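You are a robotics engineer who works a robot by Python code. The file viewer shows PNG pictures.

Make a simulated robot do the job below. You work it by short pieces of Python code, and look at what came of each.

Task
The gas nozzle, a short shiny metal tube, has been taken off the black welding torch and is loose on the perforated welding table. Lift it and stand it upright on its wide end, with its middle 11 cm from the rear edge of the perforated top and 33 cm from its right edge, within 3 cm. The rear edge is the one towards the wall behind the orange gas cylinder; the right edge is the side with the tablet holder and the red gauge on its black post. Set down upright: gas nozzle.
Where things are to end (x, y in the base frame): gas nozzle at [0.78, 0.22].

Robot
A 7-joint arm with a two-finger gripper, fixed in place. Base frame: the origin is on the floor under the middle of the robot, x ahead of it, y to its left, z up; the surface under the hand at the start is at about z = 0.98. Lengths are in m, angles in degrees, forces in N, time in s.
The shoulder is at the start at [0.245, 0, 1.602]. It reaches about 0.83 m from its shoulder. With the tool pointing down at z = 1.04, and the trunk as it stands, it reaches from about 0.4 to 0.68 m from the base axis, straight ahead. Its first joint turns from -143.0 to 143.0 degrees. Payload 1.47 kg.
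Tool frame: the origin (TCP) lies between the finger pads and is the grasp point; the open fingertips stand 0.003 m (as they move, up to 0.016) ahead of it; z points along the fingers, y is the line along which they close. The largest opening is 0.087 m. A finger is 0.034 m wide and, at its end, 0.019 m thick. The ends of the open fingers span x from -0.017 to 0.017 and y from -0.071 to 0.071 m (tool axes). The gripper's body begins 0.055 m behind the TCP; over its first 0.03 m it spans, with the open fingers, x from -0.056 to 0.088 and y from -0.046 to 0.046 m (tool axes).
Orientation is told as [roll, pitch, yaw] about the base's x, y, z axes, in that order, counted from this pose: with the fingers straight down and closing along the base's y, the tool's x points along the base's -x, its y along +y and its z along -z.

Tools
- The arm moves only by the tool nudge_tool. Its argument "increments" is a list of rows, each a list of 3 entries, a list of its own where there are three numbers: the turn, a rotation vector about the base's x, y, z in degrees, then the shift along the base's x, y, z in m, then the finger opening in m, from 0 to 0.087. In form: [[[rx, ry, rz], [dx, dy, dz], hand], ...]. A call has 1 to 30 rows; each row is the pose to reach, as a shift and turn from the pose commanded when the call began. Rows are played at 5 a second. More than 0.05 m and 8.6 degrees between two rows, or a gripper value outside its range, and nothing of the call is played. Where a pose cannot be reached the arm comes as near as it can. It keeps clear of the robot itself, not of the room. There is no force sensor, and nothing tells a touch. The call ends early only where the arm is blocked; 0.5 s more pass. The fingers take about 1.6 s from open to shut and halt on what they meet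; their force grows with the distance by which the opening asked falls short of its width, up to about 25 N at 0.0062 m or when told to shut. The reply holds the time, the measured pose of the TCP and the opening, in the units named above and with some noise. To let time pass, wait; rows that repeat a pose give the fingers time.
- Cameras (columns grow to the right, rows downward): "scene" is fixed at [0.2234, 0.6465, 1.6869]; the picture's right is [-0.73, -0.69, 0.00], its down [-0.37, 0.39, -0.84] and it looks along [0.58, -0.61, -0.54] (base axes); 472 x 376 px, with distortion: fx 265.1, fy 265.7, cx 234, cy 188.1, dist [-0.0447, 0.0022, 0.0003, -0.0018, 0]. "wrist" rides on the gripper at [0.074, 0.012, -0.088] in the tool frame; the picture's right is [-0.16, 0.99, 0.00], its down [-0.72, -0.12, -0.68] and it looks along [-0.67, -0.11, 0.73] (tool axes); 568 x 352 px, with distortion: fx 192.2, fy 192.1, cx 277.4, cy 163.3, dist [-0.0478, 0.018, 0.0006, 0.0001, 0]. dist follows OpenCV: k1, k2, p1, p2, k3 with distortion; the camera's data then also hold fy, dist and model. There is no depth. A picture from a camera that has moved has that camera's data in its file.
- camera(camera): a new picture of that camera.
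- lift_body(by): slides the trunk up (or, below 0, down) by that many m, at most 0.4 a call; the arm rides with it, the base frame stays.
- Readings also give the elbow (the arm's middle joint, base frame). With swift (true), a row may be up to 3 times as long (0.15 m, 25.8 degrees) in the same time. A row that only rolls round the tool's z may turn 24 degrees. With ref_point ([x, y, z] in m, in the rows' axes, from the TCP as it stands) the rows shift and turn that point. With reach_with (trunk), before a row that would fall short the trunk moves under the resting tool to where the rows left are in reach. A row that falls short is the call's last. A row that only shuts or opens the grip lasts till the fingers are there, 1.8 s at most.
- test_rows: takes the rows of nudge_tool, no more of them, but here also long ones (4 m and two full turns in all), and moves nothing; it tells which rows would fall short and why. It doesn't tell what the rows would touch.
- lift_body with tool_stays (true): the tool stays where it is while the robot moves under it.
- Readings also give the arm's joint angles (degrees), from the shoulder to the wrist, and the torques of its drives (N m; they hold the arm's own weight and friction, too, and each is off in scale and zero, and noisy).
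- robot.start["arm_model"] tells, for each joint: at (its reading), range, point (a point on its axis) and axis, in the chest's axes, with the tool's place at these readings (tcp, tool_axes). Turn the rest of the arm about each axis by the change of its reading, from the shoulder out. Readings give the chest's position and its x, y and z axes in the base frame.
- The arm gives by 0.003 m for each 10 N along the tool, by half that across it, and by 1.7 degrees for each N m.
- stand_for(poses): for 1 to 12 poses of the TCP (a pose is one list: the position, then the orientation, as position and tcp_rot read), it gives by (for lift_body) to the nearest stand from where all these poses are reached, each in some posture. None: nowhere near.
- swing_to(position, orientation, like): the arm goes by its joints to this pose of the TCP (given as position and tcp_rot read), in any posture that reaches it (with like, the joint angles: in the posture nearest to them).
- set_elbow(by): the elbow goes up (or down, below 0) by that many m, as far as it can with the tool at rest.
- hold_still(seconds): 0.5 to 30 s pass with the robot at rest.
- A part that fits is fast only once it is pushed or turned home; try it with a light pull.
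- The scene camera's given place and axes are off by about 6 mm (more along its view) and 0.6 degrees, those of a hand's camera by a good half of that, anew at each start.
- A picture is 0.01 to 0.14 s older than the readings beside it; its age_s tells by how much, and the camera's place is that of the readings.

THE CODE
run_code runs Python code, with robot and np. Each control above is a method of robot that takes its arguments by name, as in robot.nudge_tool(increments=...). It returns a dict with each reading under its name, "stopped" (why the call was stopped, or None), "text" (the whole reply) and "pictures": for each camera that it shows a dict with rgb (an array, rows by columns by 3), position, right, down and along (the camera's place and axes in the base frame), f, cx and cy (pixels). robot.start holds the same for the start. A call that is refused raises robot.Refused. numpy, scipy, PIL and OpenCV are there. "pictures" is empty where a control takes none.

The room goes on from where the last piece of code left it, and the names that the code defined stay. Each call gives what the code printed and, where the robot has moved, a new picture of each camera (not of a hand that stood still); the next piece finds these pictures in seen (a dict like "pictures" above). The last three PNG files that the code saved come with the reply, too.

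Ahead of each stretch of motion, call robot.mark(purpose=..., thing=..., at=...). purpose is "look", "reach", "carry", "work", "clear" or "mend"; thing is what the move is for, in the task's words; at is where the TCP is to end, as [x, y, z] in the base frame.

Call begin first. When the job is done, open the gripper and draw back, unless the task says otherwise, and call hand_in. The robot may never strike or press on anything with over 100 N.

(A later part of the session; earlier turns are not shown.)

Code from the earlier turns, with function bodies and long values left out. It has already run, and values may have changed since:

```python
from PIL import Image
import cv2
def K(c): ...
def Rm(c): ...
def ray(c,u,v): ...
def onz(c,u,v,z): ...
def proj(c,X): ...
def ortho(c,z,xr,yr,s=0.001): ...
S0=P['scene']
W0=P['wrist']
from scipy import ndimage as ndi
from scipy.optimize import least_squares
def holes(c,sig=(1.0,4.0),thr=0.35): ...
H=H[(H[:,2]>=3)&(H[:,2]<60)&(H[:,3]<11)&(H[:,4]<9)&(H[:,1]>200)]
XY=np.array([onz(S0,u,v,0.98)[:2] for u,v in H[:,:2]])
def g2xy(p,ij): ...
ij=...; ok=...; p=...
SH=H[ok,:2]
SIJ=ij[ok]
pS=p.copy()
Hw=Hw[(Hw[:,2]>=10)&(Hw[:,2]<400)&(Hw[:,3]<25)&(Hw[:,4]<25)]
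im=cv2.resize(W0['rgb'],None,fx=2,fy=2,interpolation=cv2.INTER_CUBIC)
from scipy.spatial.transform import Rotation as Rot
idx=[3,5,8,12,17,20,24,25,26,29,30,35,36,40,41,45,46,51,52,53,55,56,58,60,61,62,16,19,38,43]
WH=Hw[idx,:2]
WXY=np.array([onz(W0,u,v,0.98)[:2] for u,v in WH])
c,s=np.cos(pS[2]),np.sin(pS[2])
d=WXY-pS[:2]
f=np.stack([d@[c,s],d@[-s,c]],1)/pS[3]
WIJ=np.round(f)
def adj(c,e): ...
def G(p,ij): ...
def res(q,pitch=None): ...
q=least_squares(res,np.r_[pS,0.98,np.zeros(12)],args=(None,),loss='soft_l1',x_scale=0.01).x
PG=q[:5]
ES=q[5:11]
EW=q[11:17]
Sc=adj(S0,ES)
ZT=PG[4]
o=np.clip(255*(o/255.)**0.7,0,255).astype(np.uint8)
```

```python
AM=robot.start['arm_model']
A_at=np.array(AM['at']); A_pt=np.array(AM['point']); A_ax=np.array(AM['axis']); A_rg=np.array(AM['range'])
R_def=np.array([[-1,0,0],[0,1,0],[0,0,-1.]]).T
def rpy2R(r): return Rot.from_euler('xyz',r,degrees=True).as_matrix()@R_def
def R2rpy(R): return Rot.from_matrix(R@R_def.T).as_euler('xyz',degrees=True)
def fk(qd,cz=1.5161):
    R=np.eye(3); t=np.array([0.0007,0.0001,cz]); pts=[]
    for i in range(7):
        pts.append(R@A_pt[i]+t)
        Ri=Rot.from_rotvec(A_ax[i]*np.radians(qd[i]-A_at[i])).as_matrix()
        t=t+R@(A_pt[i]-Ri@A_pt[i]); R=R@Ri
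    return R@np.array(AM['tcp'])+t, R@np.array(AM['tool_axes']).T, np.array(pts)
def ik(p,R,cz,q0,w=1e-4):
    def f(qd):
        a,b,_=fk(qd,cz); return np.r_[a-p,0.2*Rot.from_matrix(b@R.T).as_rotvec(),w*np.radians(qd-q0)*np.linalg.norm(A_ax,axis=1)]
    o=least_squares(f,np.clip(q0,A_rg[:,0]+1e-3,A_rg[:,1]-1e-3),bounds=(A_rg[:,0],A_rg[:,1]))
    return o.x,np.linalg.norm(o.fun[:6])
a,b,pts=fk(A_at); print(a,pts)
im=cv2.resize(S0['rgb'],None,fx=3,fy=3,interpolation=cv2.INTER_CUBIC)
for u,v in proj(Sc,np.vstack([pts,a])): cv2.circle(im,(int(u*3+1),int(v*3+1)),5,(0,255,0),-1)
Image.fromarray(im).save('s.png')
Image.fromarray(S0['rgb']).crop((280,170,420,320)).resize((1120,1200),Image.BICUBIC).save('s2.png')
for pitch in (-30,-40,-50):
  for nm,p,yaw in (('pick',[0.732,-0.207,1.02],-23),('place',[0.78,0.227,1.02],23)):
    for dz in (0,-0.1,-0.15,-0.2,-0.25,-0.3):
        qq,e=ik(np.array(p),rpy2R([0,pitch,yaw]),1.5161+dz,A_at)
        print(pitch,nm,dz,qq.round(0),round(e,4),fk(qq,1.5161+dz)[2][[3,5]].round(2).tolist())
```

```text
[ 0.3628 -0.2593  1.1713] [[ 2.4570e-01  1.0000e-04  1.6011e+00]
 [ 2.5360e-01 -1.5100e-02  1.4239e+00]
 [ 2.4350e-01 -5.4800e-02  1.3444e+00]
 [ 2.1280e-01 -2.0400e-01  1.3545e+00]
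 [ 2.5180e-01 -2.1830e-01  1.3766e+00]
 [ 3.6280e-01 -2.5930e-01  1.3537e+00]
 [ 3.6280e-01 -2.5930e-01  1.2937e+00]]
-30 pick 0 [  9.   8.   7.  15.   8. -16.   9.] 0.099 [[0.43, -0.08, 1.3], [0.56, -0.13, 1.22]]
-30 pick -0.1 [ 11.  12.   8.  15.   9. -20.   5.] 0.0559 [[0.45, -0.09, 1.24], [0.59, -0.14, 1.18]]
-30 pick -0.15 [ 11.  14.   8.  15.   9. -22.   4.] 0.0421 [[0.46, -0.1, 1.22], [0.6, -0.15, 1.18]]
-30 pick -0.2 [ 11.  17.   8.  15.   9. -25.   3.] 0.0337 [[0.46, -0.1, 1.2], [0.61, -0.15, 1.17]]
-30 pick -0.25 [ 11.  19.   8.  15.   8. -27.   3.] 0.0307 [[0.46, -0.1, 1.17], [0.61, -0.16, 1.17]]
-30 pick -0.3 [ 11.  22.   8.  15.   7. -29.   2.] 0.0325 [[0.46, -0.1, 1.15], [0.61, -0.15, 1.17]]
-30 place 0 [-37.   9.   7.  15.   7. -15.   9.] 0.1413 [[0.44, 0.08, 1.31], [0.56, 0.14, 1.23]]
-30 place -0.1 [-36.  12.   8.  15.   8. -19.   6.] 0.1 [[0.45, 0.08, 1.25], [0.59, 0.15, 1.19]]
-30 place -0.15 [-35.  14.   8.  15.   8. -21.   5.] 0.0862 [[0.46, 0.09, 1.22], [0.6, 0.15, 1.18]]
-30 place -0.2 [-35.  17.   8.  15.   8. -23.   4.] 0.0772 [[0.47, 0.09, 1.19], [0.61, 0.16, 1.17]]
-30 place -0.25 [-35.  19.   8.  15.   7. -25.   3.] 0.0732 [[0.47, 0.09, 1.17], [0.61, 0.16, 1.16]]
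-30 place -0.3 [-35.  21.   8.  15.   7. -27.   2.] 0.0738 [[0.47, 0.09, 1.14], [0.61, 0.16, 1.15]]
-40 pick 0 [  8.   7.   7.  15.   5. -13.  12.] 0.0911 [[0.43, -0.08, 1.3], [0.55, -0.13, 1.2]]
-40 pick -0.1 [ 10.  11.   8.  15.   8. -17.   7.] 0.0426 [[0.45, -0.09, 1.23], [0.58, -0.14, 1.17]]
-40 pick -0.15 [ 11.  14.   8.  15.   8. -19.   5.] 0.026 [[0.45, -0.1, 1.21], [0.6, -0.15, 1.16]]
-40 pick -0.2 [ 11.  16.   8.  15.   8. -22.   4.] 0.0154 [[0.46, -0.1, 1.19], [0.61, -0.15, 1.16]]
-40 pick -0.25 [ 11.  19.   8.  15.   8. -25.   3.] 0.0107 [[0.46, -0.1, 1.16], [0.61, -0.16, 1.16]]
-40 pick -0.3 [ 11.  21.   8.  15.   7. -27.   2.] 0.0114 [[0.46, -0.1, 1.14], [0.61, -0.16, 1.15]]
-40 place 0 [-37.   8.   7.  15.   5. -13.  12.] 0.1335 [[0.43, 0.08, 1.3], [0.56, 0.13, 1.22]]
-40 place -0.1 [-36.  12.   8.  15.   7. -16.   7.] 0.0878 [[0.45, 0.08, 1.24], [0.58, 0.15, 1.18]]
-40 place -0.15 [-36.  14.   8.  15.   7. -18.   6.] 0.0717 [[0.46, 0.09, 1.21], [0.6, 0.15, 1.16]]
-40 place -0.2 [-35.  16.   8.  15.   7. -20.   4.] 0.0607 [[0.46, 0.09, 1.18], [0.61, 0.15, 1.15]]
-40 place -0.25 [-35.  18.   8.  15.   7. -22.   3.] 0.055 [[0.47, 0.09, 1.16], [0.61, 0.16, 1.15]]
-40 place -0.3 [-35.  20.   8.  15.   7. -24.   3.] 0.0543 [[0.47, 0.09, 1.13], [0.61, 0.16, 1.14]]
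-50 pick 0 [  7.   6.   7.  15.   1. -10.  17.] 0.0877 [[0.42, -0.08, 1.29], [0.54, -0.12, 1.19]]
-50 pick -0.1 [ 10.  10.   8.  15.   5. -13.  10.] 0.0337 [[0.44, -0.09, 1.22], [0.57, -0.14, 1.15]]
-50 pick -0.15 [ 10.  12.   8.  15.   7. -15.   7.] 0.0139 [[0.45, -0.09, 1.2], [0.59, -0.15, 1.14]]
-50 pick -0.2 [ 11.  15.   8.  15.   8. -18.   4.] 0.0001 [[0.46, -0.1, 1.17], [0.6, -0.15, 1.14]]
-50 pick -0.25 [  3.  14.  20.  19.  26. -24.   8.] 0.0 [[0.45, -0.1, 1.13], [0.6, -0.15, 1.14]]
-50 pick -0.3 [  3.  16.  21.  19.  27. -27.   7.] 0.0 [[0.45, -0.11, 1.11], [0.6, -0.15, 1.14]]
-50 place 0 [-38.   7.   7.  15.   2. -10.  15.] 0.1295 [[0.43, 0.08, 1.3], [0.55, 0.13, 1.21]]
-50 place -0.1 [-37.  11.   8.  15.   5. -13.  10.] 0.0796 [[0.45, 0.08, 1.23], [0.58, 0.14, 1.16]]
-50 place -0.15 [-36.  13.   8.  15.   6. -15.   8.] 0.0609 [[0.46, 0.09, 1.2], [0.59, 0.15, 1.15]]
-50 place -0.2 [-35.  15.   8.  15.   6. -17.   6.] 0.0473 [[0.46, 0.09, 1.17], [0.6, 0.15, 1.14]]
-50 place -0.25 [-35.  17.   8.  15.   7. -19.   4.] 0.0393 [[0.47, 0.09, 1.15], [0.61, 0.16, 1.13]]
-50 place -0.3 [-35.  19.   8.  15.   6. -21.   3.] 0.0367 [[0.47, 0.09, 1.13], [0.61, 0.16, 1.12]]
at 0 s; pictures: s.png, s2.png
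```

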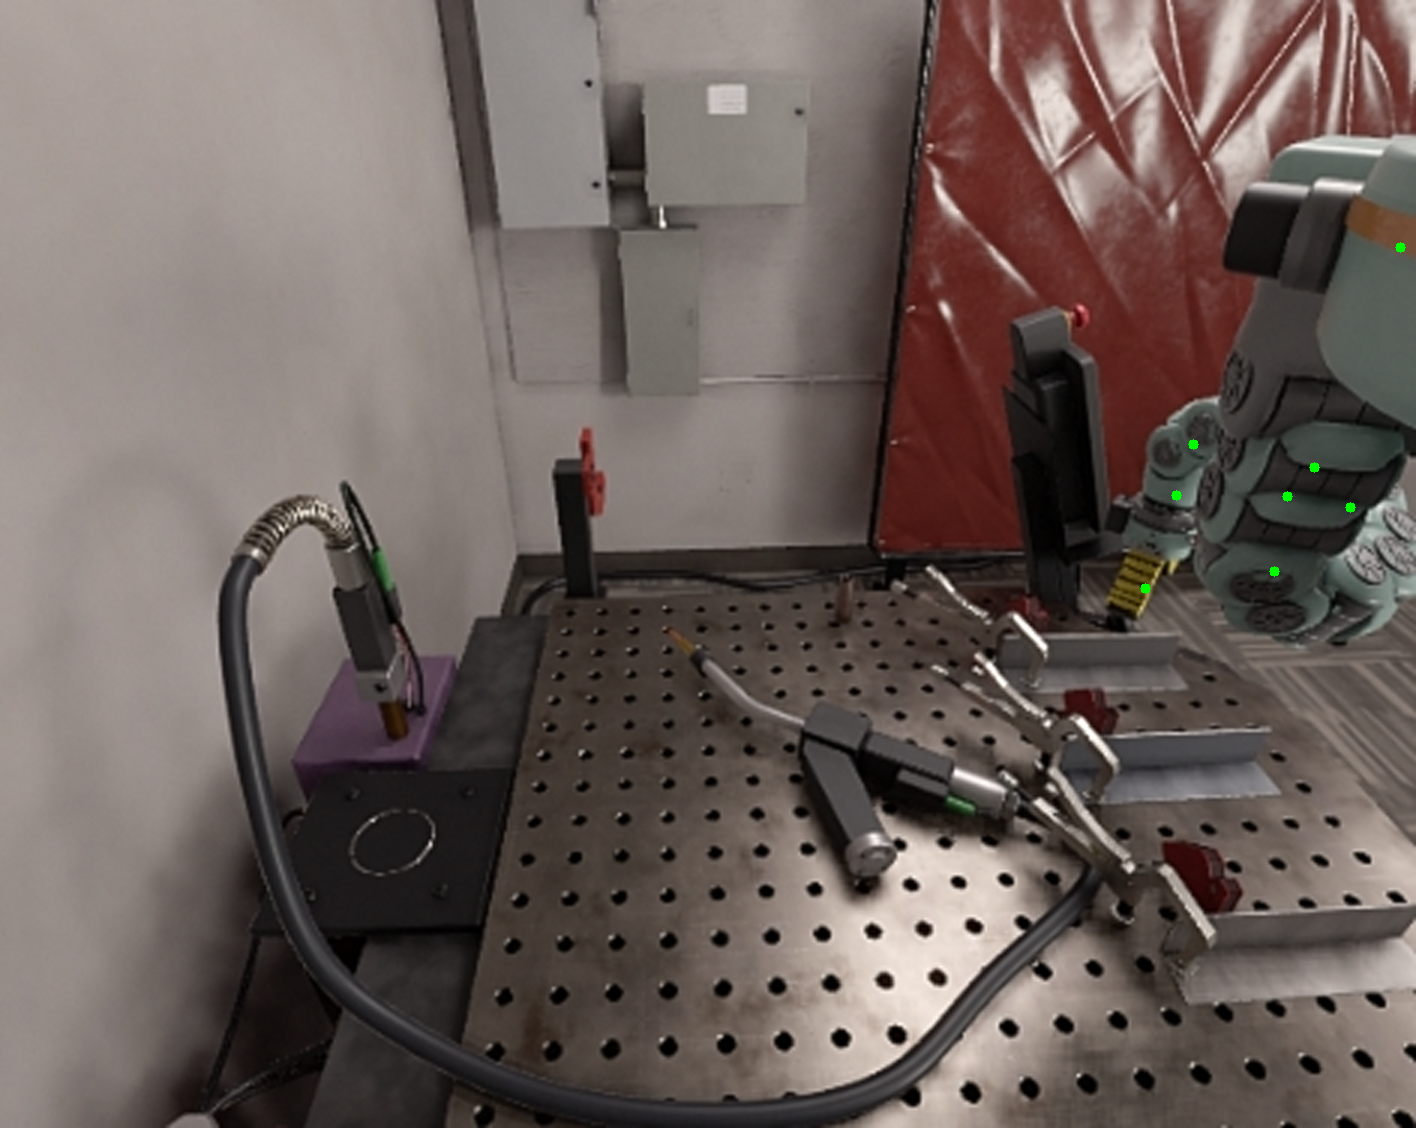

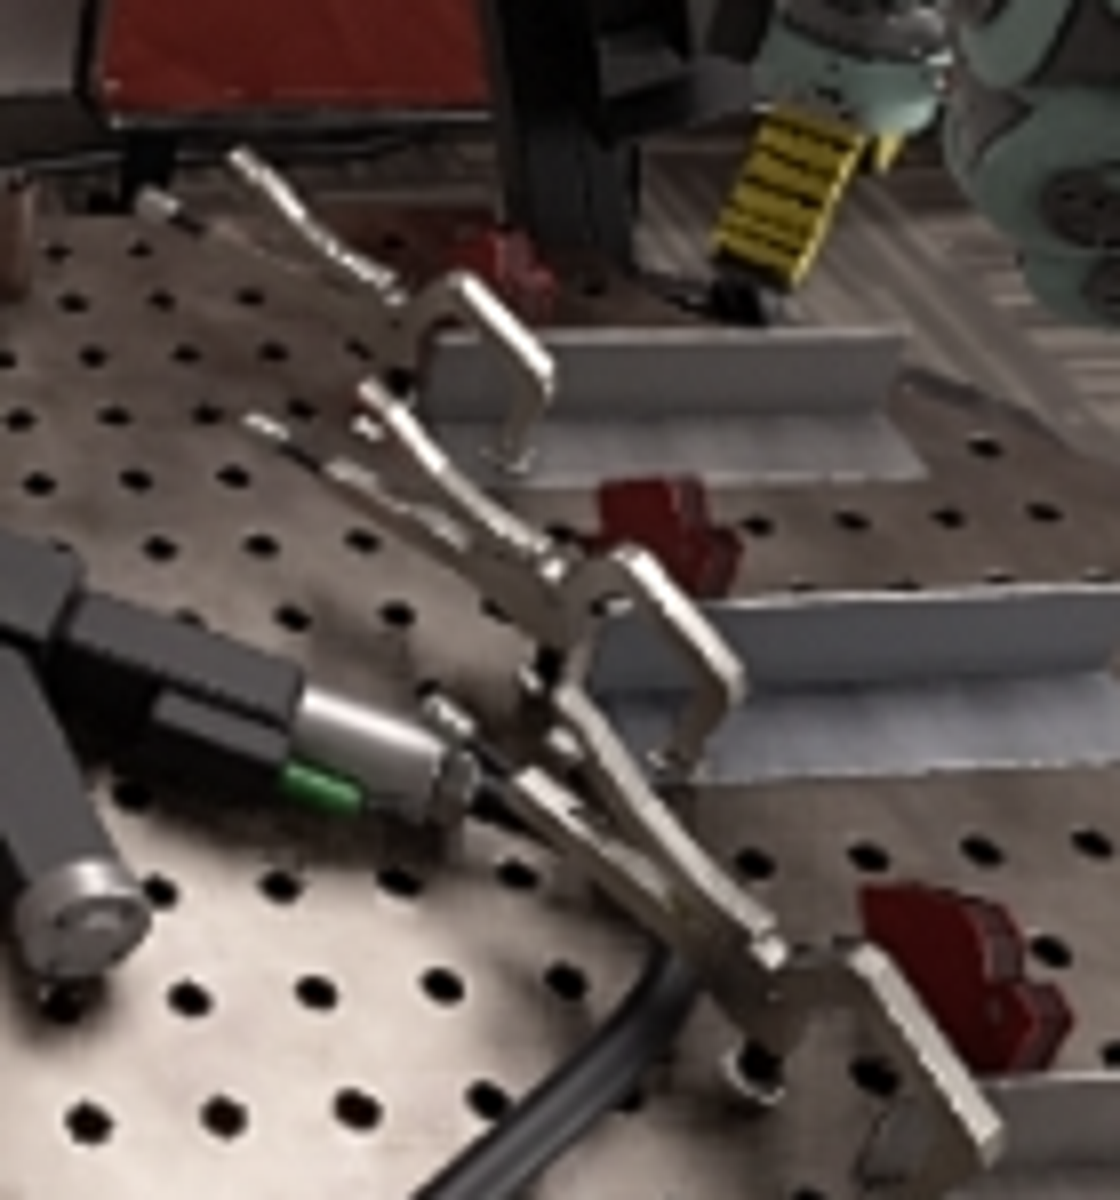

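```python
NH=[1,3,2,4,1,3,1]
# zero-posture axes by undoing rotations
def zero_axes():
    R=np.eye(3); out=[]
    for i in range(7):
        a=A_ax[i]/np.linalg.norm(A_ax[i]); out.append(R.T@a)
        R=Rot.from_rotvec(A_ax[i]*np.radians(A_at[i])).as_matrix()@R
    return np.array(out), R.T@np.array(AM['tool_axes']).T
Z_ax,Z_tool=zero_axes(); print(Z_ax.round(3),Z_tool.round(3))
Z_ax=np.round(Z_ax); 
def chain(qd,L,org=np.array([0.245,0,0.085])):
    # L: pre[1..6] (6), spacing for J2,J3,J4,J6 (4), tcp
    pre=[0,*L[:6]]; sp={1:L[6],2:L[7],3:L[8],5:L[9]}
    R=np.eye(3); p=org.copy(); means=[]; allp=[]
    for i in range(7):
        hs=[]
        for k in range(NH[i]):
            p=p+R@np.array([0,0,-(pre[i] if k==0 else sp[i])]); hs.append(p); allp.append(p)
            R=R@Rot.from_rotvec(Z_ax[i]*np.radians(qd[i])).as_matrix()
        means.append(np.mean(hs,0))
    t=p+R@np.array([0,0,-L[10]])
    return t,R@Z_tool,np.array(means),np.array(allp)
def rr(L):
    t,R,m,_=chain(A_at,L); return np.r_[(m-A_pt).ravel(),t-AM['tcp'],1e-3*(L-0.05)]
o=least_squares(rr,np.full(11,0.05)); LL=o.x; print(LL.round(4),np.abs(o.fun).max(), LL[:6].sum()+2*LL[6]+LL[7]+3*LL[8]+2*LL[9]+LL[10])
print(o.fun[:24].reshape(-1,3).round(4))
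```

```text
[[ 0.  0. -1.]
 [-0. -1.  0.]
 [-1.  0.  0.]
 [-0. -1. -0.]
 [-0.  0. -1.]
 [-0. -1. -0.]
 [-0. -0. -1.]] [[-1.  0. -0.]
 [ 0.  1. -0.]
 [ 0. -0. -1.]]
[ 0.0752 -0.0216  0.0042  0.0247  0.0505  0.0484  0.0866  0.0711  0.0609
  0.0471  0.1224] 0.060775895538551894 0.8251954012559839
[[ 0.      0.      0.    ]
 [-0.0014  0.0027  0.0167]
 [-0.0004  0.0151  0.0047]
 [ 0.003   0.0608 -0.0248]
 [ 0.0031 -0.0107 -0.0125]
 [-0.0278  0.0008  0.0158]
 [ 0.0053 -0.0114  0.    ]
 [ 0.0053 -0.0115  0.    ]]
at 0 s; pictures: none, as the robot has not moved
```

```python
U=A_ax/np.linalg.norm(A_ax,axis=1)[:,None]
def rr(L):
    t,R,m,_=chain(A_at,L); d=m-A_pt; d=d-U*np.sum(d*U,1)[:,None]
    return np.r_[d.ravel(),t-AM['tcp'],1e-3*(L-0.05)]
o=least_squares(rr,np.full(11,0.05)); LL=o.x; print(LL.round(4),np.abs(o.fun).max(), LL[:6].sum()+2*LL[6]+LL[7]+3*LL[8]+2*LL[9]+LL[10])
print(o.fun[:24].reshape(-1,3).round(4))
# points in the frames of the links
R=np.eye(3)
for i in range(7):
    nxt=A_pt[i+1] if i<6 else np.array(AM['tcp'])
    R=Rot.from_rotvec(A_ax[i]*np.radians(A_at[i])).as_matrix()@R
    print(i,(R.T@(nxt-A_pt[i])).round(4))
p0=np.array(robot.start['position']); R0=rpy2R(robot.start['tcp_rot'])
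def row(p,R,g,p0,R0): return [list(map(float,np.degrees(Rot.from_matrix(R@R0.T).as_rotvec()))),list(map(float,np.array(p)-p0)),float(g)]
r=robot.test_rows(increments=[row([0.68,-0.19,1.15],rpy2R([0,-30,-23]),0.087,p0,R0),row([0.732,-0.207,1.02],rpy2R([0,-30,-23]),0.087,p0,R0)])
print({k:v for k,v in r.items() if k!='pictures'})
```

```text
[ 0.0747 -0.0303 -0.0068  2.2254 -2.1476 -1.7739  0.0913  0.083   0.0631
  0.0419  1.946 ] 0.0619876262377565 0.8260782167495724
[[ 0.      0.      0.    ]
 [-0.0011  0.0021  0.0126]
 [ 0.0021  0.0029  0.0041]
 [-0.0032  0.062  -0.0122]
 [ 0.0053 -0.0141 -0.0185]
 [-0.0219  0.0081  0.014 ]
 [ 0.0033 -0.0136 -0.    ]
 [ 0.0034 -0.0141  0.    ]]
0 [ 0.0171  0.     -0.1772]
1 [ 0.     -0.0273 -0.0852]
2 [ 0.114   0.     -0.1015]
3 [ 0.      0.     -0.0471]
4 [-0.0758 -0.0001 -0.0937]
5 [-0.    0.   -0.06]
6 [-0.     -0.     -0.1224]
{'stopped': None, 'text': 'every row is in reach', 'every row is in reach': ''}
at 0 s; pictures: scene, wrist
```

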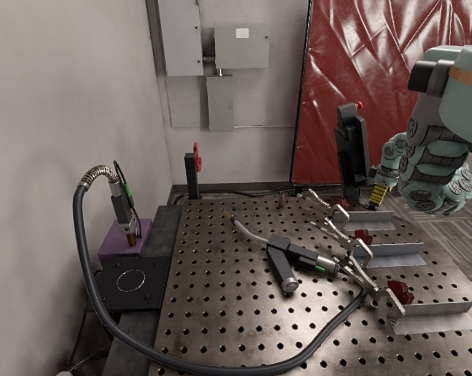

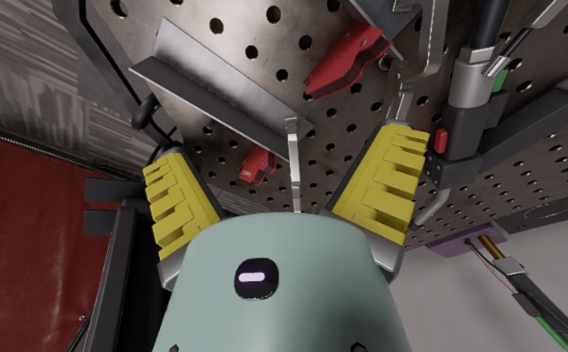

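```python
LL=np.array([0.085,0.047,0.047,0.047,0.048,0.06,0.047,0.047,0.047,0.047,0.1224])
print(chain(A_at,LL)[0],AM['tcp'])
def fk(qd,cz=1.5161):
    t,R,m,a=chain(qd,LL); o=np.array([0.0007,0.0001,cz]); return t+o,R,a+o
for pitch in (-15,-25,-35,-45):
  for nm,p,yaw in (('pick',[0.732,-0.207,1.025],-23),('place',[0.78,0.227,1.025],23)):
    for dz in (0,-0.05,-0.1,-0.15,-0.2,-0.25):
        qq,e=ik(np.array(p),rpy2R([0,pitch,yaw]),1.5161+dz,A_at)
        a=fk(qq,1.5161+dz)[2]
        print(pitch,nm,dz,qq.round(0),round(e,4),a[[5,7,9,11,13]].round(2).tolist())
```

```text
[ 0.36203011 -0.25949155 -0.34499297] [0.3621, -0.2594, -0.3448]
-15 pick 0 [ 23.  22.   0.  -0.   0. -15.  -0.] 0.024 [[0.37, -0.05, 1.4], [0.45, -0.09, 1.36], [0.53, -0.12, 1.32], [0.6, -0.15, 1.28], [0.66, -0.18, 1.21]]
-15 pick -0.05 [ 23.  24.   0.  -0.   0. -18.  -0.] 0.0056 [[0.38, -0.06, 1.36], [0.46, -0.09, 1.33], [0.54, -0.13, 1.3], [0.62, -0.16, 1.27], [0.68, -0.19, 1.2]]
-15 pick -0.1 [ 14.  21.   6.   7.   6. -26.  -2.] 0.0 [[0.37, -0.04, 1.3], [0.45, -0.08, 1.26], [0.53, -0.12, 1.25], [0.62, -0.16, 1.25], [0.69, -0.19, 1.2]]
-15 pick -0.15 [ 10.  21.  10.  11.   9. -31.  -2.] 0.0 [[0.37, -0.03, 1.25], [0.45, -0.08, 1.21], [0.53, -0.12, 1.22], [0.62, -0.16, 1.24], [0.69, -0.19, 1.2]]
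-15 pick -0.2 [  9.  22.  11.  13.  10. -34.  -1.] 0.0 [[0.38, -0.03, 1.2], [0.46, -0.08, 1.18], [0.54, -0.12, 1.19], [0.61, -0.15, 1.24], [0.69, -0.19, 1.2]]
-15 pick -0.25 [  9.  24.  11.  13.   9. -37.  -2.] 0.0 [[0.39, -0.03, 1.16], [0.46, -0.08, 1.15], [0.54, -0.12, 1.17], [0.61, -0.15, 1.23], [0.69, -0.19, 1.2]]
-15 place 0 [-23.  22.   0.  -0.  -0. -13.   0.] 0.0619 [[0.37, 0.05, 1.4], [0.45, 0.09, 1.36], [0.53, 0.12, 1.32], [0.61, 0.15, 1.28], [0.67, 0.18, 1.22]]
-15 place -0.05 [-23.  24.   0.  -0.  -0. -16.   0.] 0.0434 [[0.38, 0.06, 1.36], [0.46, 0.09, 1.33], [0.54, 0.13, 1.3], [0.62, 0.16, 1.27], [0.69, 0.19, 1.21]]
-15 place -0.1 [-23.  26.   0.  -0.  -0. -19.   0.] 0.0292 [[0.38, 0.06, 1.33], [0.47, 0.09, 1.31], [0.55, 0.13, 1.29], [0.64, 0.17, 1.26], [0.7, 0.19, 1.2]]
-15 place -0.15 [-23.  28.   0.  -0.  -0. -22.   0.] 0.0193 [[0.39, 0.06, 1.29], [0.47, 0.1, 1.28], [0.56, 0.13, 1.27], [0.65, 0.17, 1.26], [0.71, 0.2, 1.2]]
-15 place -0.2 [-23.  30.   0.   0.  -0. -24.   0.] 0.0132 [[0.39, 0.06, 1.25], [0.48, 0.1, 1.25], [0.56, 0.14, 1.25], [0.65, 0.17, 1.25], [0.72, 0.2, 1.2]]
-15 place -0.25 [-23.  32.  -0.   0.  -0. -27.   0.] 0.011 [[0.39, 0.06, 1.22], [0.48, 0.1, 1.23], [0.57, 0.14, 1.24], [0.65, 0.17, 1.25], [0.72, 0.2, 1.2]]
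-25 pick 0 [ 23.  21.   0.  -0.   0. -12.  -0.] 0.0056 [[0.37, -0.05, 1.39], [0.44, -0.08, 1.35], [0.52, -0.12, 1.31], [0.6, -0.15, 1.26], [0.66, -0.17, 1.19]]
-25 pick -0.05 [ 10.  17.   9.   9.  11. -21.  -1.] 0.0 [[0.36, -0.03, 1.32], [0.42, -0.07, 1.27], [0.5, -0.11, 1.25], [0.59, -0.15, 1.24], [0.66, -0.18, 1.19]]
-25 pick -0.1 [  6.  16.  13.  13.  17. -26.   1.] 0.0 [[0.35, -0.02, 1.27], [0.42, -0.07, 1.22], [0.5, -0.11, 1.21], [0.59, -0.15, 1.23], [0.66, -0.18, 1.19]]
-25 pick -0.15 [  4.  16.  16.  15.  21. -30.   3.] 0.0 [[0.35, -0.02, 1.22], [0.42, -0.07, 1.18], [0.5, -0.12, 1.18], [0.58, -0.15, 1.22], [0.66, -0.18, 1.19]]
-25 pick -0.2 [  3.  18.  18.  17.  23. -33.   4.] 0.0 [[0.36, -0.02, 1.18], [0.42, -0.08, 1.14], [0.5, -0.12, 1.16], [0.58, -0.15, 1.21], [0.66, -0.18, 1.19]]
-25 pick -0.25 [  3.  20.  18.  18.  23. -36.   3.] 0.0 [[0.37, -0.02, 1.14], [0.44, -0.08, 1.11], [0.51, -0.12, 1.14], [0.58, -0.15, 1.21], [0.66, -0.18, 1.19]]
-25 place 0 [-23.  21.  -0.  -1.  -0. -10.   0.] 0.0449 [[0.37, 0.05, 1.4], [0.45, 0.09, 1.36], [0.52, 0.12, 1.31], [0.6, 0.15, 1.27], [0.66, 0.18, 1.2]]
-25 place -0.05 [-23.  23.   0.  -1.  -0. -13.   0.] 0.024 [[0.38, 0.06, 1.36], [0.46, 0.09, 1.33], [0.54, 0.12, 1.29], [0.62, 0.16, 1.26], [0.68, 0.19, 1.19]]
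-25 place -0.1 [-23.  25.   0.  -0.  -0. -16.   0.] 0.0079 [[0.38, 0.06, 1.32], [0.47, 0.09, 1.3], [0.55, 0.13, 1.27], [0.63, 0.16, 1.25], [0.7, 0.19, 1.19]]
-25 place -0.15 [-26.  25.   2.   5.   2. -22.  -1.] 0.0 [[0.38, 0.06, 1.27], [0.46, 0.1, 1.24], [0.55, 0.13, 1.24], [0.64, 0.17, 1.24], [0.71, 0.2, 1.19]]
-25 place -0.2 [-29.  24.   4.   8.   3. -27.  -1.] 0.0 [[0.37, 0.07, 1.21], [0.46, 0.1, 1.19], [0.55, 0.13, 1.2], [0.63, 0.17, 1.23], [0.71, 0.2, 1.19]]
-25 place -0.25 [-29.  26.   4.  10.   3. -30.  -1.] 0.0 [[0.38, 0.07, 1.17], [0.46, 0.1, 1.16], [0.55, 0.13, 1.18], [0.63, 0.16, 1.22], [0.71, 0.2, 1.19]]
-35 pick 0 [ 11.  16.   7.   5.  12. -12.  -3.] 0.0 [[0.35, -0.03, 1.37], [0.41, -0.06, 1.31], [0.49, -0.1, 1.26], [0.57, -0.14, 1.23], [0.64, -0.17, 1.17]]
-35 pick -0.05 [  5.  13.  12.  12.  17. -18.   2.] 0.0 [[0.33, -0.02, 1.31], [0.39, -0.06, 1.25], [0.47, -0.1, 1.22], [0.56, -0.14, 1.22], [0.64, -0.17, 1.17]]
-35 pick -0.1 [  3.  12.  16.  16.  22. -23.   6.] 0.0 [[0.33, -0.02, 1.25], [0.38, -0.07, 1.2], [0.47, -0.11, 1.19], [0.55, -0.14, 1.21], [0.64, -0.17, 1.17]]
-35 pick -0.15 [  2.  13.  19.  18.  27. -27.   9.] 0.0 [[0.33, -0.02, 1.21], [0.38, -0.08, 1.16], [0.47, -0.12, 1.16], [0.55, -0.14, 1.2], [0.64, -0.17, 1.17]]
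-35 pick -0.2 [  3.  14.  21.  20.  31. -30.  11.] 0.0 [[0.34, -0.02, 1.16], [0.39, -0.09, 1.12], [0.47, -0.13, 1.14], [0.55, -0.14, 1.19], [0.64, -0.17, 1.17]]
-35 pick -0.25 [  3.  16.  23.  21.  33. -33.  11.] 0.0 [[0.35, -0.02, 1.12], [0.4, -0.09, 1.09], [0.48, -0.13, 1.12], [0.55, -0.14, 1.18], [0.64, -0.17, 1.17]]
-35 place 0 [-23.  21.   0.  -1.  -0.  -7.   0.] 0.0316 [[0.37, 0.05, 1.39], [0.44, 0.08, 1.35], [0.52, 0.11, 1.3], [0.59, 0.15, 1.25], [0.65, 0.17, 1.19]]
-35 place -0.05 [-23.  22.   0.  -1.  -0.  -9.   0.] 0.0076 [[0.37, 0.05, 1.35], [0.45, 0.09, 1.32], [0.53, 0.12, 1.28], [0.61, 0.15, 1.24], [0.68, 0.18, 1.18]]
-35 place -0.1 [-30.  19.   5.   7.   6. -18.  -2.] 0.0 [[0.36, 0.06, 1.29], [0.43, 0.09, 1.24], [0.52, 0.12, 1.22], [0.61, 0.16, 1.22], [0.68, 0.19, 1.17]]
-35 place -0.15 [-33.  19.   8.  12.   9. -23.  -0.] 0.0 [[0.35, 0.06, 1.23], [0.43, 0.09, 1.19], [0.52, 0.12, 1.18], [0.6, 0.15, 1.21], [0.68, 0.19, 1.17]]
-35 place -0.2 [-35.  19.  10.  14.  11. -27.   0.] 0.0 [[0.35, 0.07, 1.19], [0.44, 0.09, 1.15], [0.52, 0.12, 1.16], [0.6, 0.15, 1.2], [0.68, 0.19, 1.17]]
-35 place -0.25 [-36.  21.  10.  15.  11. -30.   0.] 0.0 [[0.36, 0.07, 1.14], [0.44, 0.09, 1.12], [0.53, 0.12, 1.14], [0.6, 0.15, 1.19], [0.68, 0.19, 1.17]]
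-45 pick 0 [ 7. 13.  9.  7. 16. -8. -2.] 0.0 [[0.33, -0.02, 1.35], [0.39, -0.05, 1.29], [0.46, -0.09, 1.24], [0.54, -0.13, 1.21], [0.61, -0.16, 1.15]]
-45 pick -0.05 [  4.  10.  12.  14.  17. -14.   7.] 0.0 [[0.32, -0.02, 1.3], [0.37, -0.06, 1.23], [0.44, -0.1, 1.19], [0.53, -0.13, 1.19], [0.61, -0.16, 1.15]]
-45 pick -0.1 [  3.   9.  16.  18.  20. -19.  11.] 0.0 [[0.31, -0.02, 1.24], [0.36, -0.07, 1.18], [0.44, -0.11, 1.16], [0.53, -0.13, 1.18], [0.61, -0.16, 1.15]]
-45 pick -0.15 [  4.  10.  19.  21.  26. -23.  14.] 0.0 [[0.31, -0.02, 1.2], [0.36, -0.08, 1.14], [0.44, -0.12, 1.14], [0.53, -0.13, 1.17], [0.61, -0.16, 1.15]]
-45 pick -0.2 [  5.  11.  22.  23.  30. -26.  16.] 0.0 [[0.32, -0.02, 1.15], [0.36, -0.09, 1.1], [0.44, -0.13, 1.11], [0.52, -0.14, 1.16], [0.61, -0.16, 1.15]]
-45 pick -0.25 [  5.  13.  24.  24.  36. -29.  18.] 0.0 [[0.33, -0.03, 1.11], [0.37, -0.1, 1.07], [0.45, -0.14, 1.1], [0.52, -0.14, 1.16], [0.61, -0.16, 1.15]]
-45 place 0 [-23.  20.   0.  -1.  -0.  -3.   0.] 0.0236 [[0.36, 0.05, 1.39], [0.43, 0.08, 1.34], [0.51, 0.11, 1.28], [0.58, 0.14, 1.23], [0.64, 0.17, 1.17]]
-45 place -0.05 [-29.  19.   4.   3.   7.  -8.  -4.] 0.0 [[0.35, 0.06, 1.33], [0.43, 0.08, 1.28], [0.51, 0.11, 1.24], [0.59, 0.15, 1.21], [0.66, 0.18, 1.15]]
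-45 place -0.1 [-34.  16.   7.  11.  10. -15.   0.] 0.0 [[0.34, 0.05, 1.27], [0.41, 0.07, 1.21], [0.49, 0.11, 1.19], [0.58, 0.14, 1.19], [0.66, 0.18, 1.15]]
-45 place -0.15 [-36.  15.  10.  15.  13. -20.   2.] 0.0 [[0.33, 0.05, 1.22], [0.41, 0.07, 1.16], [0.5, 0.1, 1.15], [0.58, 0.14, 1.18], [0.66, 0.18, 1.15]]
-45 place -0.2 [-37.  16.  12.  17.  16. -24.   4.] 0.0 [[0.34, 0.06, 1.17], [0.42, 0.07, 1.12], [0.5, 0.1, 1.13], [0.58, 0.14, 1.17], [0.66, 0.18, 1.15]]
-45 place -0.25 [-38.  17.  14.  18.  18. -27.   4.] 0.0 [[0.34, 0.06, 1.13], [0.43, 0.07, 1.09], [0.51, 0.1, 1.1], [0.58, 0.14, 1.16], [0.66, 0.18, 1.15]]
at 0 s; pictures: none, as the robot has not moved
```

```python
def ony(c,u,v,y):
    d=ray(c,u,v); o=np.array(c['position']); return o+d*(y-o[1])/d[1]
Wc=adj(W0,EW)
foot=onz(Sc,280+515/8-.5,170+462/8-.5,ZT+0.005); print('foot1',foot, onz(Wc,290,119,ZT+0.005))
print('post1',onz(Sc,280+400/8-.5,170+382/8-.5,ZT))
for nm,u,v in(('handle1',238,155),('screw1',145,198),('jaw1',462,278)): print(nm,ony(Sc,280+u/8-.5,170+v/8-.5,-0.253), proj(Wc,ony(Sc,280+u/8-.5,170+v/8-.5,-0.253)))
print('foot2',onz(Sc,280+665/8-.5,170+765/8-.5,ZT+0.005),'post2',onz(Sc,280+545/8-.5,170+680/8-.5,ZT))
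for nm,u,v in(('handle2',368,385),('screw2',255,420),('jaw2',630,555)): print(nm,ony(Sc,280+u/8-.5,170+v/8-.5,-0.113))
from scipy.spatial.transform import Slerp
from scipy.interpolate import CubicSpline
CMD={'p':np.array([0.3623,-0.2595,1.1715]),'R':rpy2R([0,0,0]),'g':0.087}
def ease(n): 
    t=np.arange(1,n+1)/n; return 0.5-0.5*np.cos(np.pi*t)
def bez(ps,s):
    ps=[np.array(p,float) for p in ps]
    while len(ps)>1: ps=[a+(b-a)*s for a,b in zip(ps[:-1],ps[1:])]
    return ps[0]
def path(ctrl,R1,g1,n,rs=(0,1),gs=(0,1)):
    sl=Slerp([0,1],Rot.from_matrix([CMD['R'],R1])); out=[]
    ss=np.linspace(0,1,400); pp=np.array([bez([CMD['p']]+list(ctrl),s) for s in ss]); al=np.r_[0,np.cumsum(np.linalg.norm(np.diff(pp,axis=0),axis=1))]; al/=al[-1]
    for e in ease(n):
        s=np.interp(e,al,ss)
        a=np.clip((e-rs[0])/(rs[1]-rs[0]),0,1); b=np.clip((e-gs[0])/(gs[1]-gs[0]),0,1)
        out.append((bez([CMD['p']]+list(ctrl),s),sl(a).as_matrix(),CMD['g']+(g1-CMD['g'])*b))
    return out
def rows(poses): return [row(p,R,g,CMD['p'],CMD['R']) for p,R,g in poses]
def show(poses,q0,cz):
    pv=(CMD['p'],CMD['R']); qq=np.array(q0,float)
    for p,R,g in poses:
        qq,e=ik(p,R,cz,qq,1e-3); a=fk(qq,cz)[2]
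        cam=p+R@np.array([0.088,0,-0.055])
        print(p.round(3),R2rpy(R).round(0),round(g,3),'step %.3f %.1f'%(np.linalg.norm(p-pv[0]),np.degrees(Rot.from_matrix(R@pv[1].T).magnitude())),'cam',cam.round(3),qq.round(0),round(e,4),'low',a[:12][np.argmin(a[:12,2])].round(2)); pv=(p,R)
def play(poses,**k):
    r=robot.nudge_tool(increments=rows(poses),**k); print(r['text'])
    if not r['stopped']: CMD['p'],CMD['R'],CMD['g']=np.array(poses[-1][0]),poses[-1][1],poses[-1][2]
    return r
RP=rpy2R([0,-35,-30]); NOZ=np.array([0.732,-0.207,1.025])
PRE=NOZ-0.105*RP[:,2]; print(PRE)
pa=path([[0.52,-0.20,1.20],PRE-0.08*RP[:,2],PRE],RP,0.056,14,rs=(0,0.85))
show(pa,A_at,1.5161)
print(robot.test_rows(increments=rows(pa+[(NOZ,RP,0.056)]))['text'])
```

```text
foot1 [ 0.4544764  -0.25015923  0.98159714] [ 0.45137633 -0.25173464  0.98159714]
post1 [ 0.52990677 -0.27775631  0.97659714]
handle1 [ 0.63182788 -0.253       1.08851414] [[302.79484822 233.60266548]]
screw1 [ 0.68163449 -0.253       1.03918893] [[302.1151238  223.19302874]]
jaw1 [ 0.50338379 -0.253       1.07099327] [[296.06951073 181.34144917]]
foot2 [ 0.3218942  -0.10303464  0.98159714] post2 [ 0.38250537 -0.12148952  0.97659714]
handle2 [ 0.48842435 -0.113       1.0944373 ]
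screw2 [ 0.53711123 -0.113       1.04750649]
jaw2 [ 0.36360972 -0.113       1.07021933]
[ 0.67984316 -0.17688724  1.11101096]
[ 0.366 -0.258  1.172] [-0. -1. -0.] 0.087 step 0.004 0.7 cam [ 0.278 -0.257  1.226] [ 62.   7.  36.  32.  90. -39. -19.] 0.0 low [ 0.19 -0.12  1.33]
[ 0.379 -0.253  1.174] [-1. -2. -2.] 0.085 step 0.013 2.0 cam [ 0.289 -0.25   1.226] [ 61.   7.  36.  33.  91. -39. -15.] 0.0 low [ 0.19 -0.12  1.33]
[ 0.398 -0.246  1.177] [-1. -4. -4.] 0.084 step 0.021 3.2 cam [ 0.306 -0.239  1.225] [ 60.   7.  35.  33.  90. -38. -10.] 0.0 low [ 0.19 -0.13  1.33]
[ 0.424 -0.236  1.18 ] [-2. -8. -6.] 0.081 step 0.028 4.3 cam [ 0.33  -0.224  1.223] [ 57.   7.  34.  34.  89. -37.  -2.] 0.0 low [ 0.2  -0.13  1.32]
[ 0.456 -0.225  1.183] [ -2. -12.  -9.] 0.078 step 0.034 5.1 cam [ 0.36  -0.206  1.219] [ 53.   7.  33.  34.  86. -36.   6.] 0.0 low [ 0.21 -0.13  1.32]
[ 0.491 -0.212  1.183] [ -2. -16. -13.] 0.075 step 0.037 5.7 cam [ 0.394 -0.187  1.212] [ 47.   6.  33.  34.  81. -35.  15.] 0.0 low [ 0.23 -0.13  1.32]
[ 0.528 -0.199  1.182] [ -2. -21. -17.] 0.072 step 0.039 6.0 cam [ 0.432 -0.167  1.202] [ 39.   6.  32.  34.  73. -34.  23.] 0.0 low [ 0.24 -0.13  1.31]
[ 0.566 -0.187  1.176] [ -2. -25. -21.] 0.068 step 0.039 6.0 cam [ 0.47  -0.149  1.189] [ 29.   5.  31.  33.  63. -33.  29.] 0.0 low [ 0.26 -0.12  1.31]
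[ 0.601 -0.178  1.167] [ -1. -30. -25.] 0.065 step 0.037 5.7 cam [ 0.507 -0.133  1.172] [ 18.   4.  30.  31.  53. -31.  35.] 0.0 low [ 0.31 -0.15  1.3 ]
[ 0.631 -0.172  1.155] [ -0. -33. -28.] 0.062 step 0.034 5.1 cam [ 0.54  -0.122  1.152] [  9.   4.  29.  29.  42. -29.  38.] 0.0 low [ 0.33 -0.13  1.29]
[ 0.655 -0.171  1.139] [  0. -35. -30.] 0.059 step 0.028 2.1 cam [ 0.565 -0.119  1.134] [  1.   4.  27.  26.  35. -28.  38.] 0.0 low [ 0.34 -0.12  1.28]
[ 0.67  -0.173  1.125] [  0. -35. -30.] 0.058 step 0.021 0.0 cam [ 0.58  -0.121  1.119] [ -3.   5.  25.  23.  31. -26.  35.] 0.0 low [ 0.36 -0.11  1.28]
[ 0.678 -0.176  1.115] [  0. -35. -30.] 0.056 step 0.013 0.0 cam [ 0.588 -0.124  1.109] [ -5.   5.  24.  22.  29. -25.  33.] 0.0 low [ 0.41 -0.11  1.27]
[ 0.68  -0.177  1.111] [  0. -35. -30.] 0.056 step 0.004 0.0 cam [ 0.59  -0.125  1.106] [ -5.   6.  24.  21.  29. -25.  32.] 0.0 low [ 0.41 -0.11  1.27]
every row is in reach
at 0 s; pictures: scene, wrist
```

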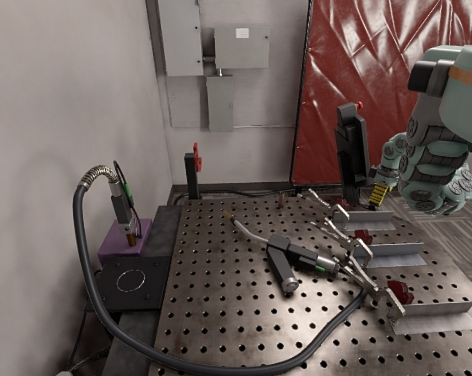

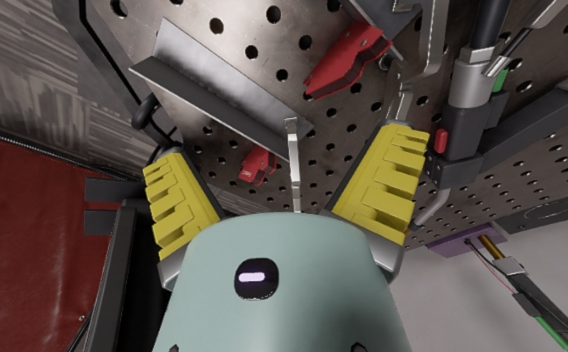

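```python
robot.mark(purpose='reach',thing='gas nozzle',at=[float(x) for x in NOZ])
r1=play(pa)
```

```text
t: 3.3
position: [0.6792, -0.1773, 1.111]
tcp_rot: [0.0, -35.3, -30.1]
finger_gap: 0.0576
joint angles: [-8.5, 5.3, 26.3, 20.6, 32.3, -23.8, 33.7]
joint torques: [-0.2, 7.85, 4.92, 2.51, -0.48, 0.54, -0.01]
elbow: [0.4088, -0.1193, 1.2748]
joints allow a turn about the tool's z of: [180.0, -210.0]
trunk travel left (down, up): [-0.892, 0.348]
chest position: [-0.0002, -0.0001, 1.5173]
chest axes: [[1.0, 0.0, 0.0], [0.0, 1.0, 0.0], [0.0, 0.0, 1.0]]
at 3 s; pictures: scene, wrist
```

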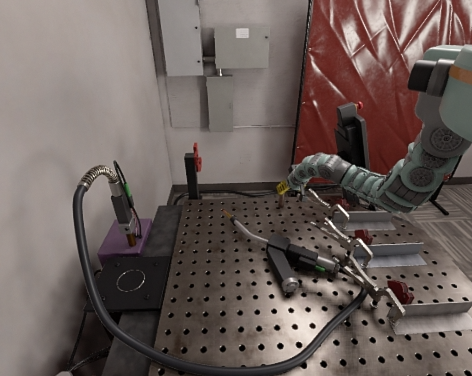

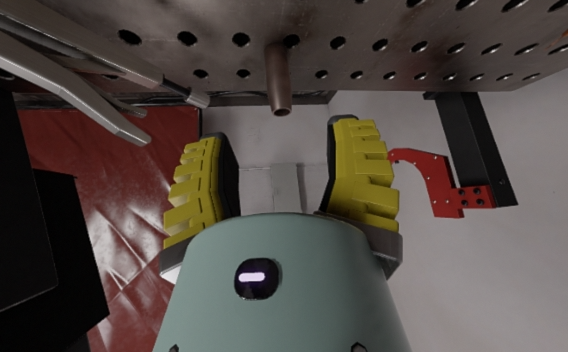

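```python
W1=seen['wrist']; S1=seen['scene']
print({k:v for k,v in W1.items() if k!='rgb'})
def crop(c,box,z,name,gam=0.7,marks=()):
    im=np.array(Image.fromarray(c['rgb']).crop(box).resize(((box[2]-box[0])*z,(box[3]-box[1])*z),Image.BICUBIC))
    im=np.clip(255*(im/255.)**gam,0,255).astype(np.uint8)
    for u,v in marks: cv2.circle(im,(int(round((u+.5-box[0])*z)),int(round((v+.5-box[1])*z))),2,(0,255,0),-1)
    Image.fromarray(im).save(name)
crop(W1,(230,20,330,130),10,'n.png')
crop(W1,(0,0,568,200),3,'w.png')
crop(S1,(250,130,430,250),7,'s.png')
```

```text
{'position': array([ 0.5906, -0.1121,  1.1397]), 'right': array([0.6045, 0.7911, 0.0933]), 'down': array([ 0.1136, -0.2016,  0.9729]), 'along': array([ 0.7885, -0.5775, -0.2117]), 'f': 192.2, 'cx': 277.4, 'cy': 163.3, 'fy': 192.1, 'dist': array([-0.0478,  0.018 ,  0.0006,  0.0001,  0.    ]), 'model': 'radial', 'age_s': 0.035}
at 3 s; pictures: n.png, w.png, s.png
```

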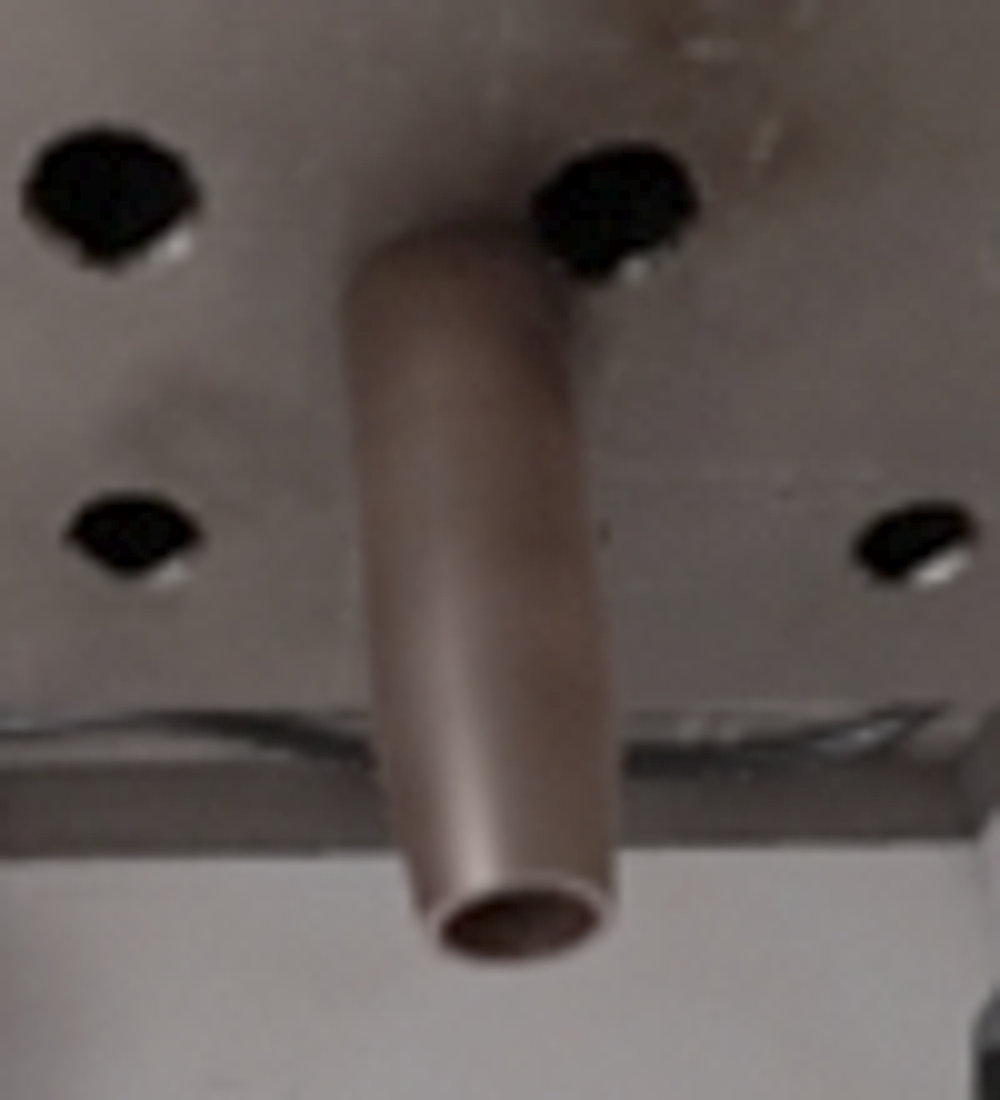

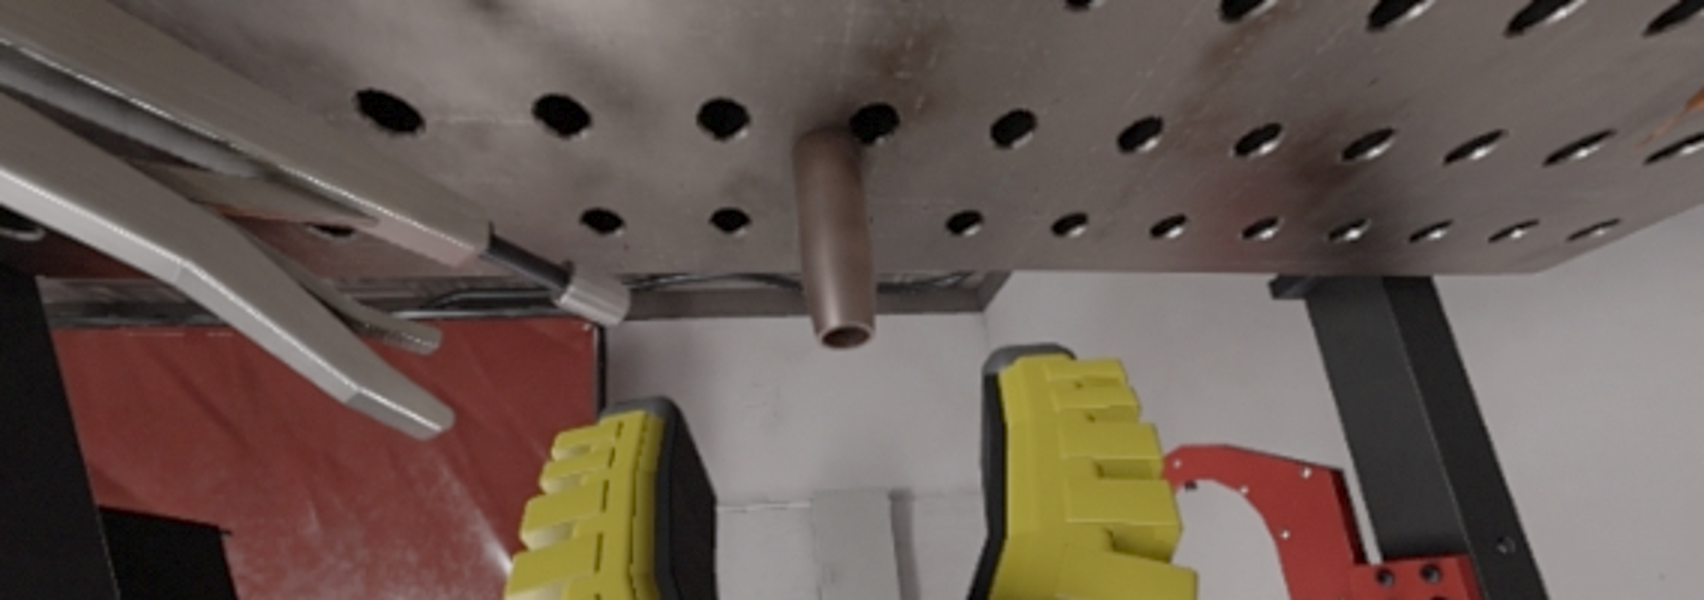

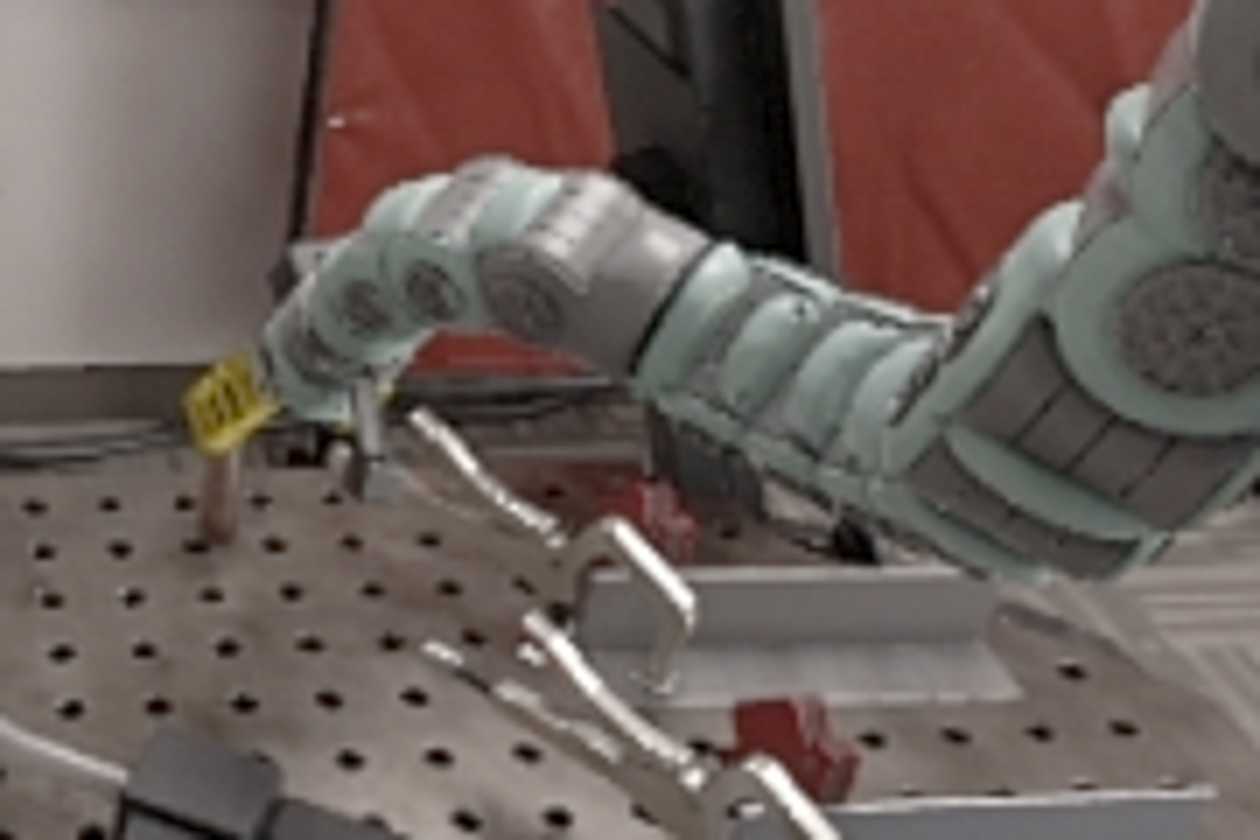

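```python
def adjw(c,e):
    M=Rm(c).T; return adj(c,np.r_[M@e[:3],M@e[3:]])
def grid_ij(XY):
    c,s=np.cos(PG[2]),np.sin(PG[2]); d=XY-PG[:2]; return np.stack([d@[c,s],d@[-s,c]],1)/PG[3]
h3=np.array([(389,111),(562,115),(723,119),(876,123),(1013,129),(1141,134),(1259,140),(1369,145),(1475,147),(1579,148),(602,221),(729,221),(965,223),(1070,225),(1169,227),(1261,229),(1348,231),(1430,231),(1513,231),(1593,230)])/3-0.5
f=grid_ij(np.array([onz(W1,u,v,ZT)[:2] for u,v in h3])); print(f.round(2).tolist())
W1IJ=np.round(f)
def res2(q):
    p=q[:5]; es=q[5:11]; ew=q[11:17]; e1=q[17:23]; e0=q[23:29]
    r=[(proj(adj(S0,es),G(p,SIJ))-SH).ravel()/0.5,(proj(adjw(W0,ew+e0),G(p,WIJ))-WH).ravel()/0.7,(proj(adjw(W1,ew+e1),G(p,W1IJ))-h3).ravel()/0.6,
       es[:3]/0.005,es[3:]/np.radians(0.45),ew[:3]/0.003,ew[3:]/np.radians(0.3),e1[:3]/0.0005,e1[3:]/np.radians(0.1),e0[:3]/0.0005,e0[3:]/np.radians(0.1)]
    return np.concatenate(r)
o=least_squares(res2,np.r_[PG,ES,np.zeros(18)],loss='soft_l1',x_scale=0.01); q=o.x
print(o.cost,q[:2],np.degrees(q[2]),q[3:5],'\n',q[5:8].round(4),np.degrees(q[8:11]).round(2),q[11:14].round(4),np.degrees(q[14:17]).round(2))
PG=q[:5]; ES=q[5:11]; EWc=q[11:17]; ZT=PG[4]; Sc=adj(S0,ES); W1c=adjw(W1,EWc+q[17:23])
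def tri(obs):
    A=np.zeros((3,3)); b=np.zeros(3)
    for c,u,v in obs:
        d=ray(c,u,v); M=np.eye(3)-np.outer(d,d); A+=M; b+=M@c['position']
    X=np.linalg.solve(A,b); return X,[ (proj(c,X)[0]-[u,v]).round(1) for c,u,v in obs]
bs=onz(W1c,230+45.5-.5,20+29.7-.5,ZT); print('base',bs)
print('top',tri([(W1c,230+52-.5,20+92.2-.5),(Sc,281.7,192.4)]))
d=ray(W1c,281.5,111.7); o_=W1c['position']; t=((bs-o_)[:2]@d[:2])/(d[:2]@d[:2]); top=o_+t*d; print('top over base',top)
print('screw',tri([(W1c,620/3,303/3),(Sc,280+145/8-.5,170+198/8-.5)]))
print('handle',tri([(W1c,440/3,422/3),(Sc,280+238/8-.5,170+155/8-.5)]))
th=np.linspace(0,2*np.pi,24)
mk=np.vstack([proj(W1c,bs+np.c_[r*np.cos(th),r*np.sin(th),0*th+h]) for r,h in((0.0125,0),(0.0125,0.05),(0.0095,top[2]-ZT))])
crop(W1,(230,20,330,130),10,'n.png',marks=mk)
```

```text
[[-5.11, 9.05], [-5.11, 8.03], [-5.12, 7.01], [-5.11, 5.97], [-5.12, 4.96], [-5.11, 3.95], [-5.11, 2.92], [-5.11, 1.9], [-5.1, 0.88], [-5.11, -0.15], [-6.13, 8.03], [-6.13, 7.02], [-6.14, 4.96], [-6.14, 3.94], [-6.14, 2.92], [-6.13, 1.9], [-6.14, 0.87], [-6.12, -0.11], [-6.12, -1.15], [-6.12, -2.16]]
72.59617462626024 [0.76376802 0.20297222] 135.21752587444627 [0.04990367 0.98118563] 
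 [-0.0074 -0.0008  0.0059] [ 0.02 -0.65 -0.46] [-0.0022 -0.0001 -0.0051] [-0.3   0.14 -0.01]
base [ 0.72796675 -0.20418142  0.98118563]
top (array([ 0.73197411, -0.20741356,  1.05185232]), [array([-0.2,  0.6]), array([-0. ,  0.1])])
top over base [ 0.72781082 -0.20441964  1.05378797]
screw (array([ 0.680613  , -0.25759149,  1.03970338]), [array([-0.7,  1.3]), array([-0.2,  0.2])])
handle (array([ 0.6351937 , -0.26741079,  1.08465357]), [array([-1.1, -0.5]), array([-0.2, -0.1])])
at 3 s; pictures: n.png
```

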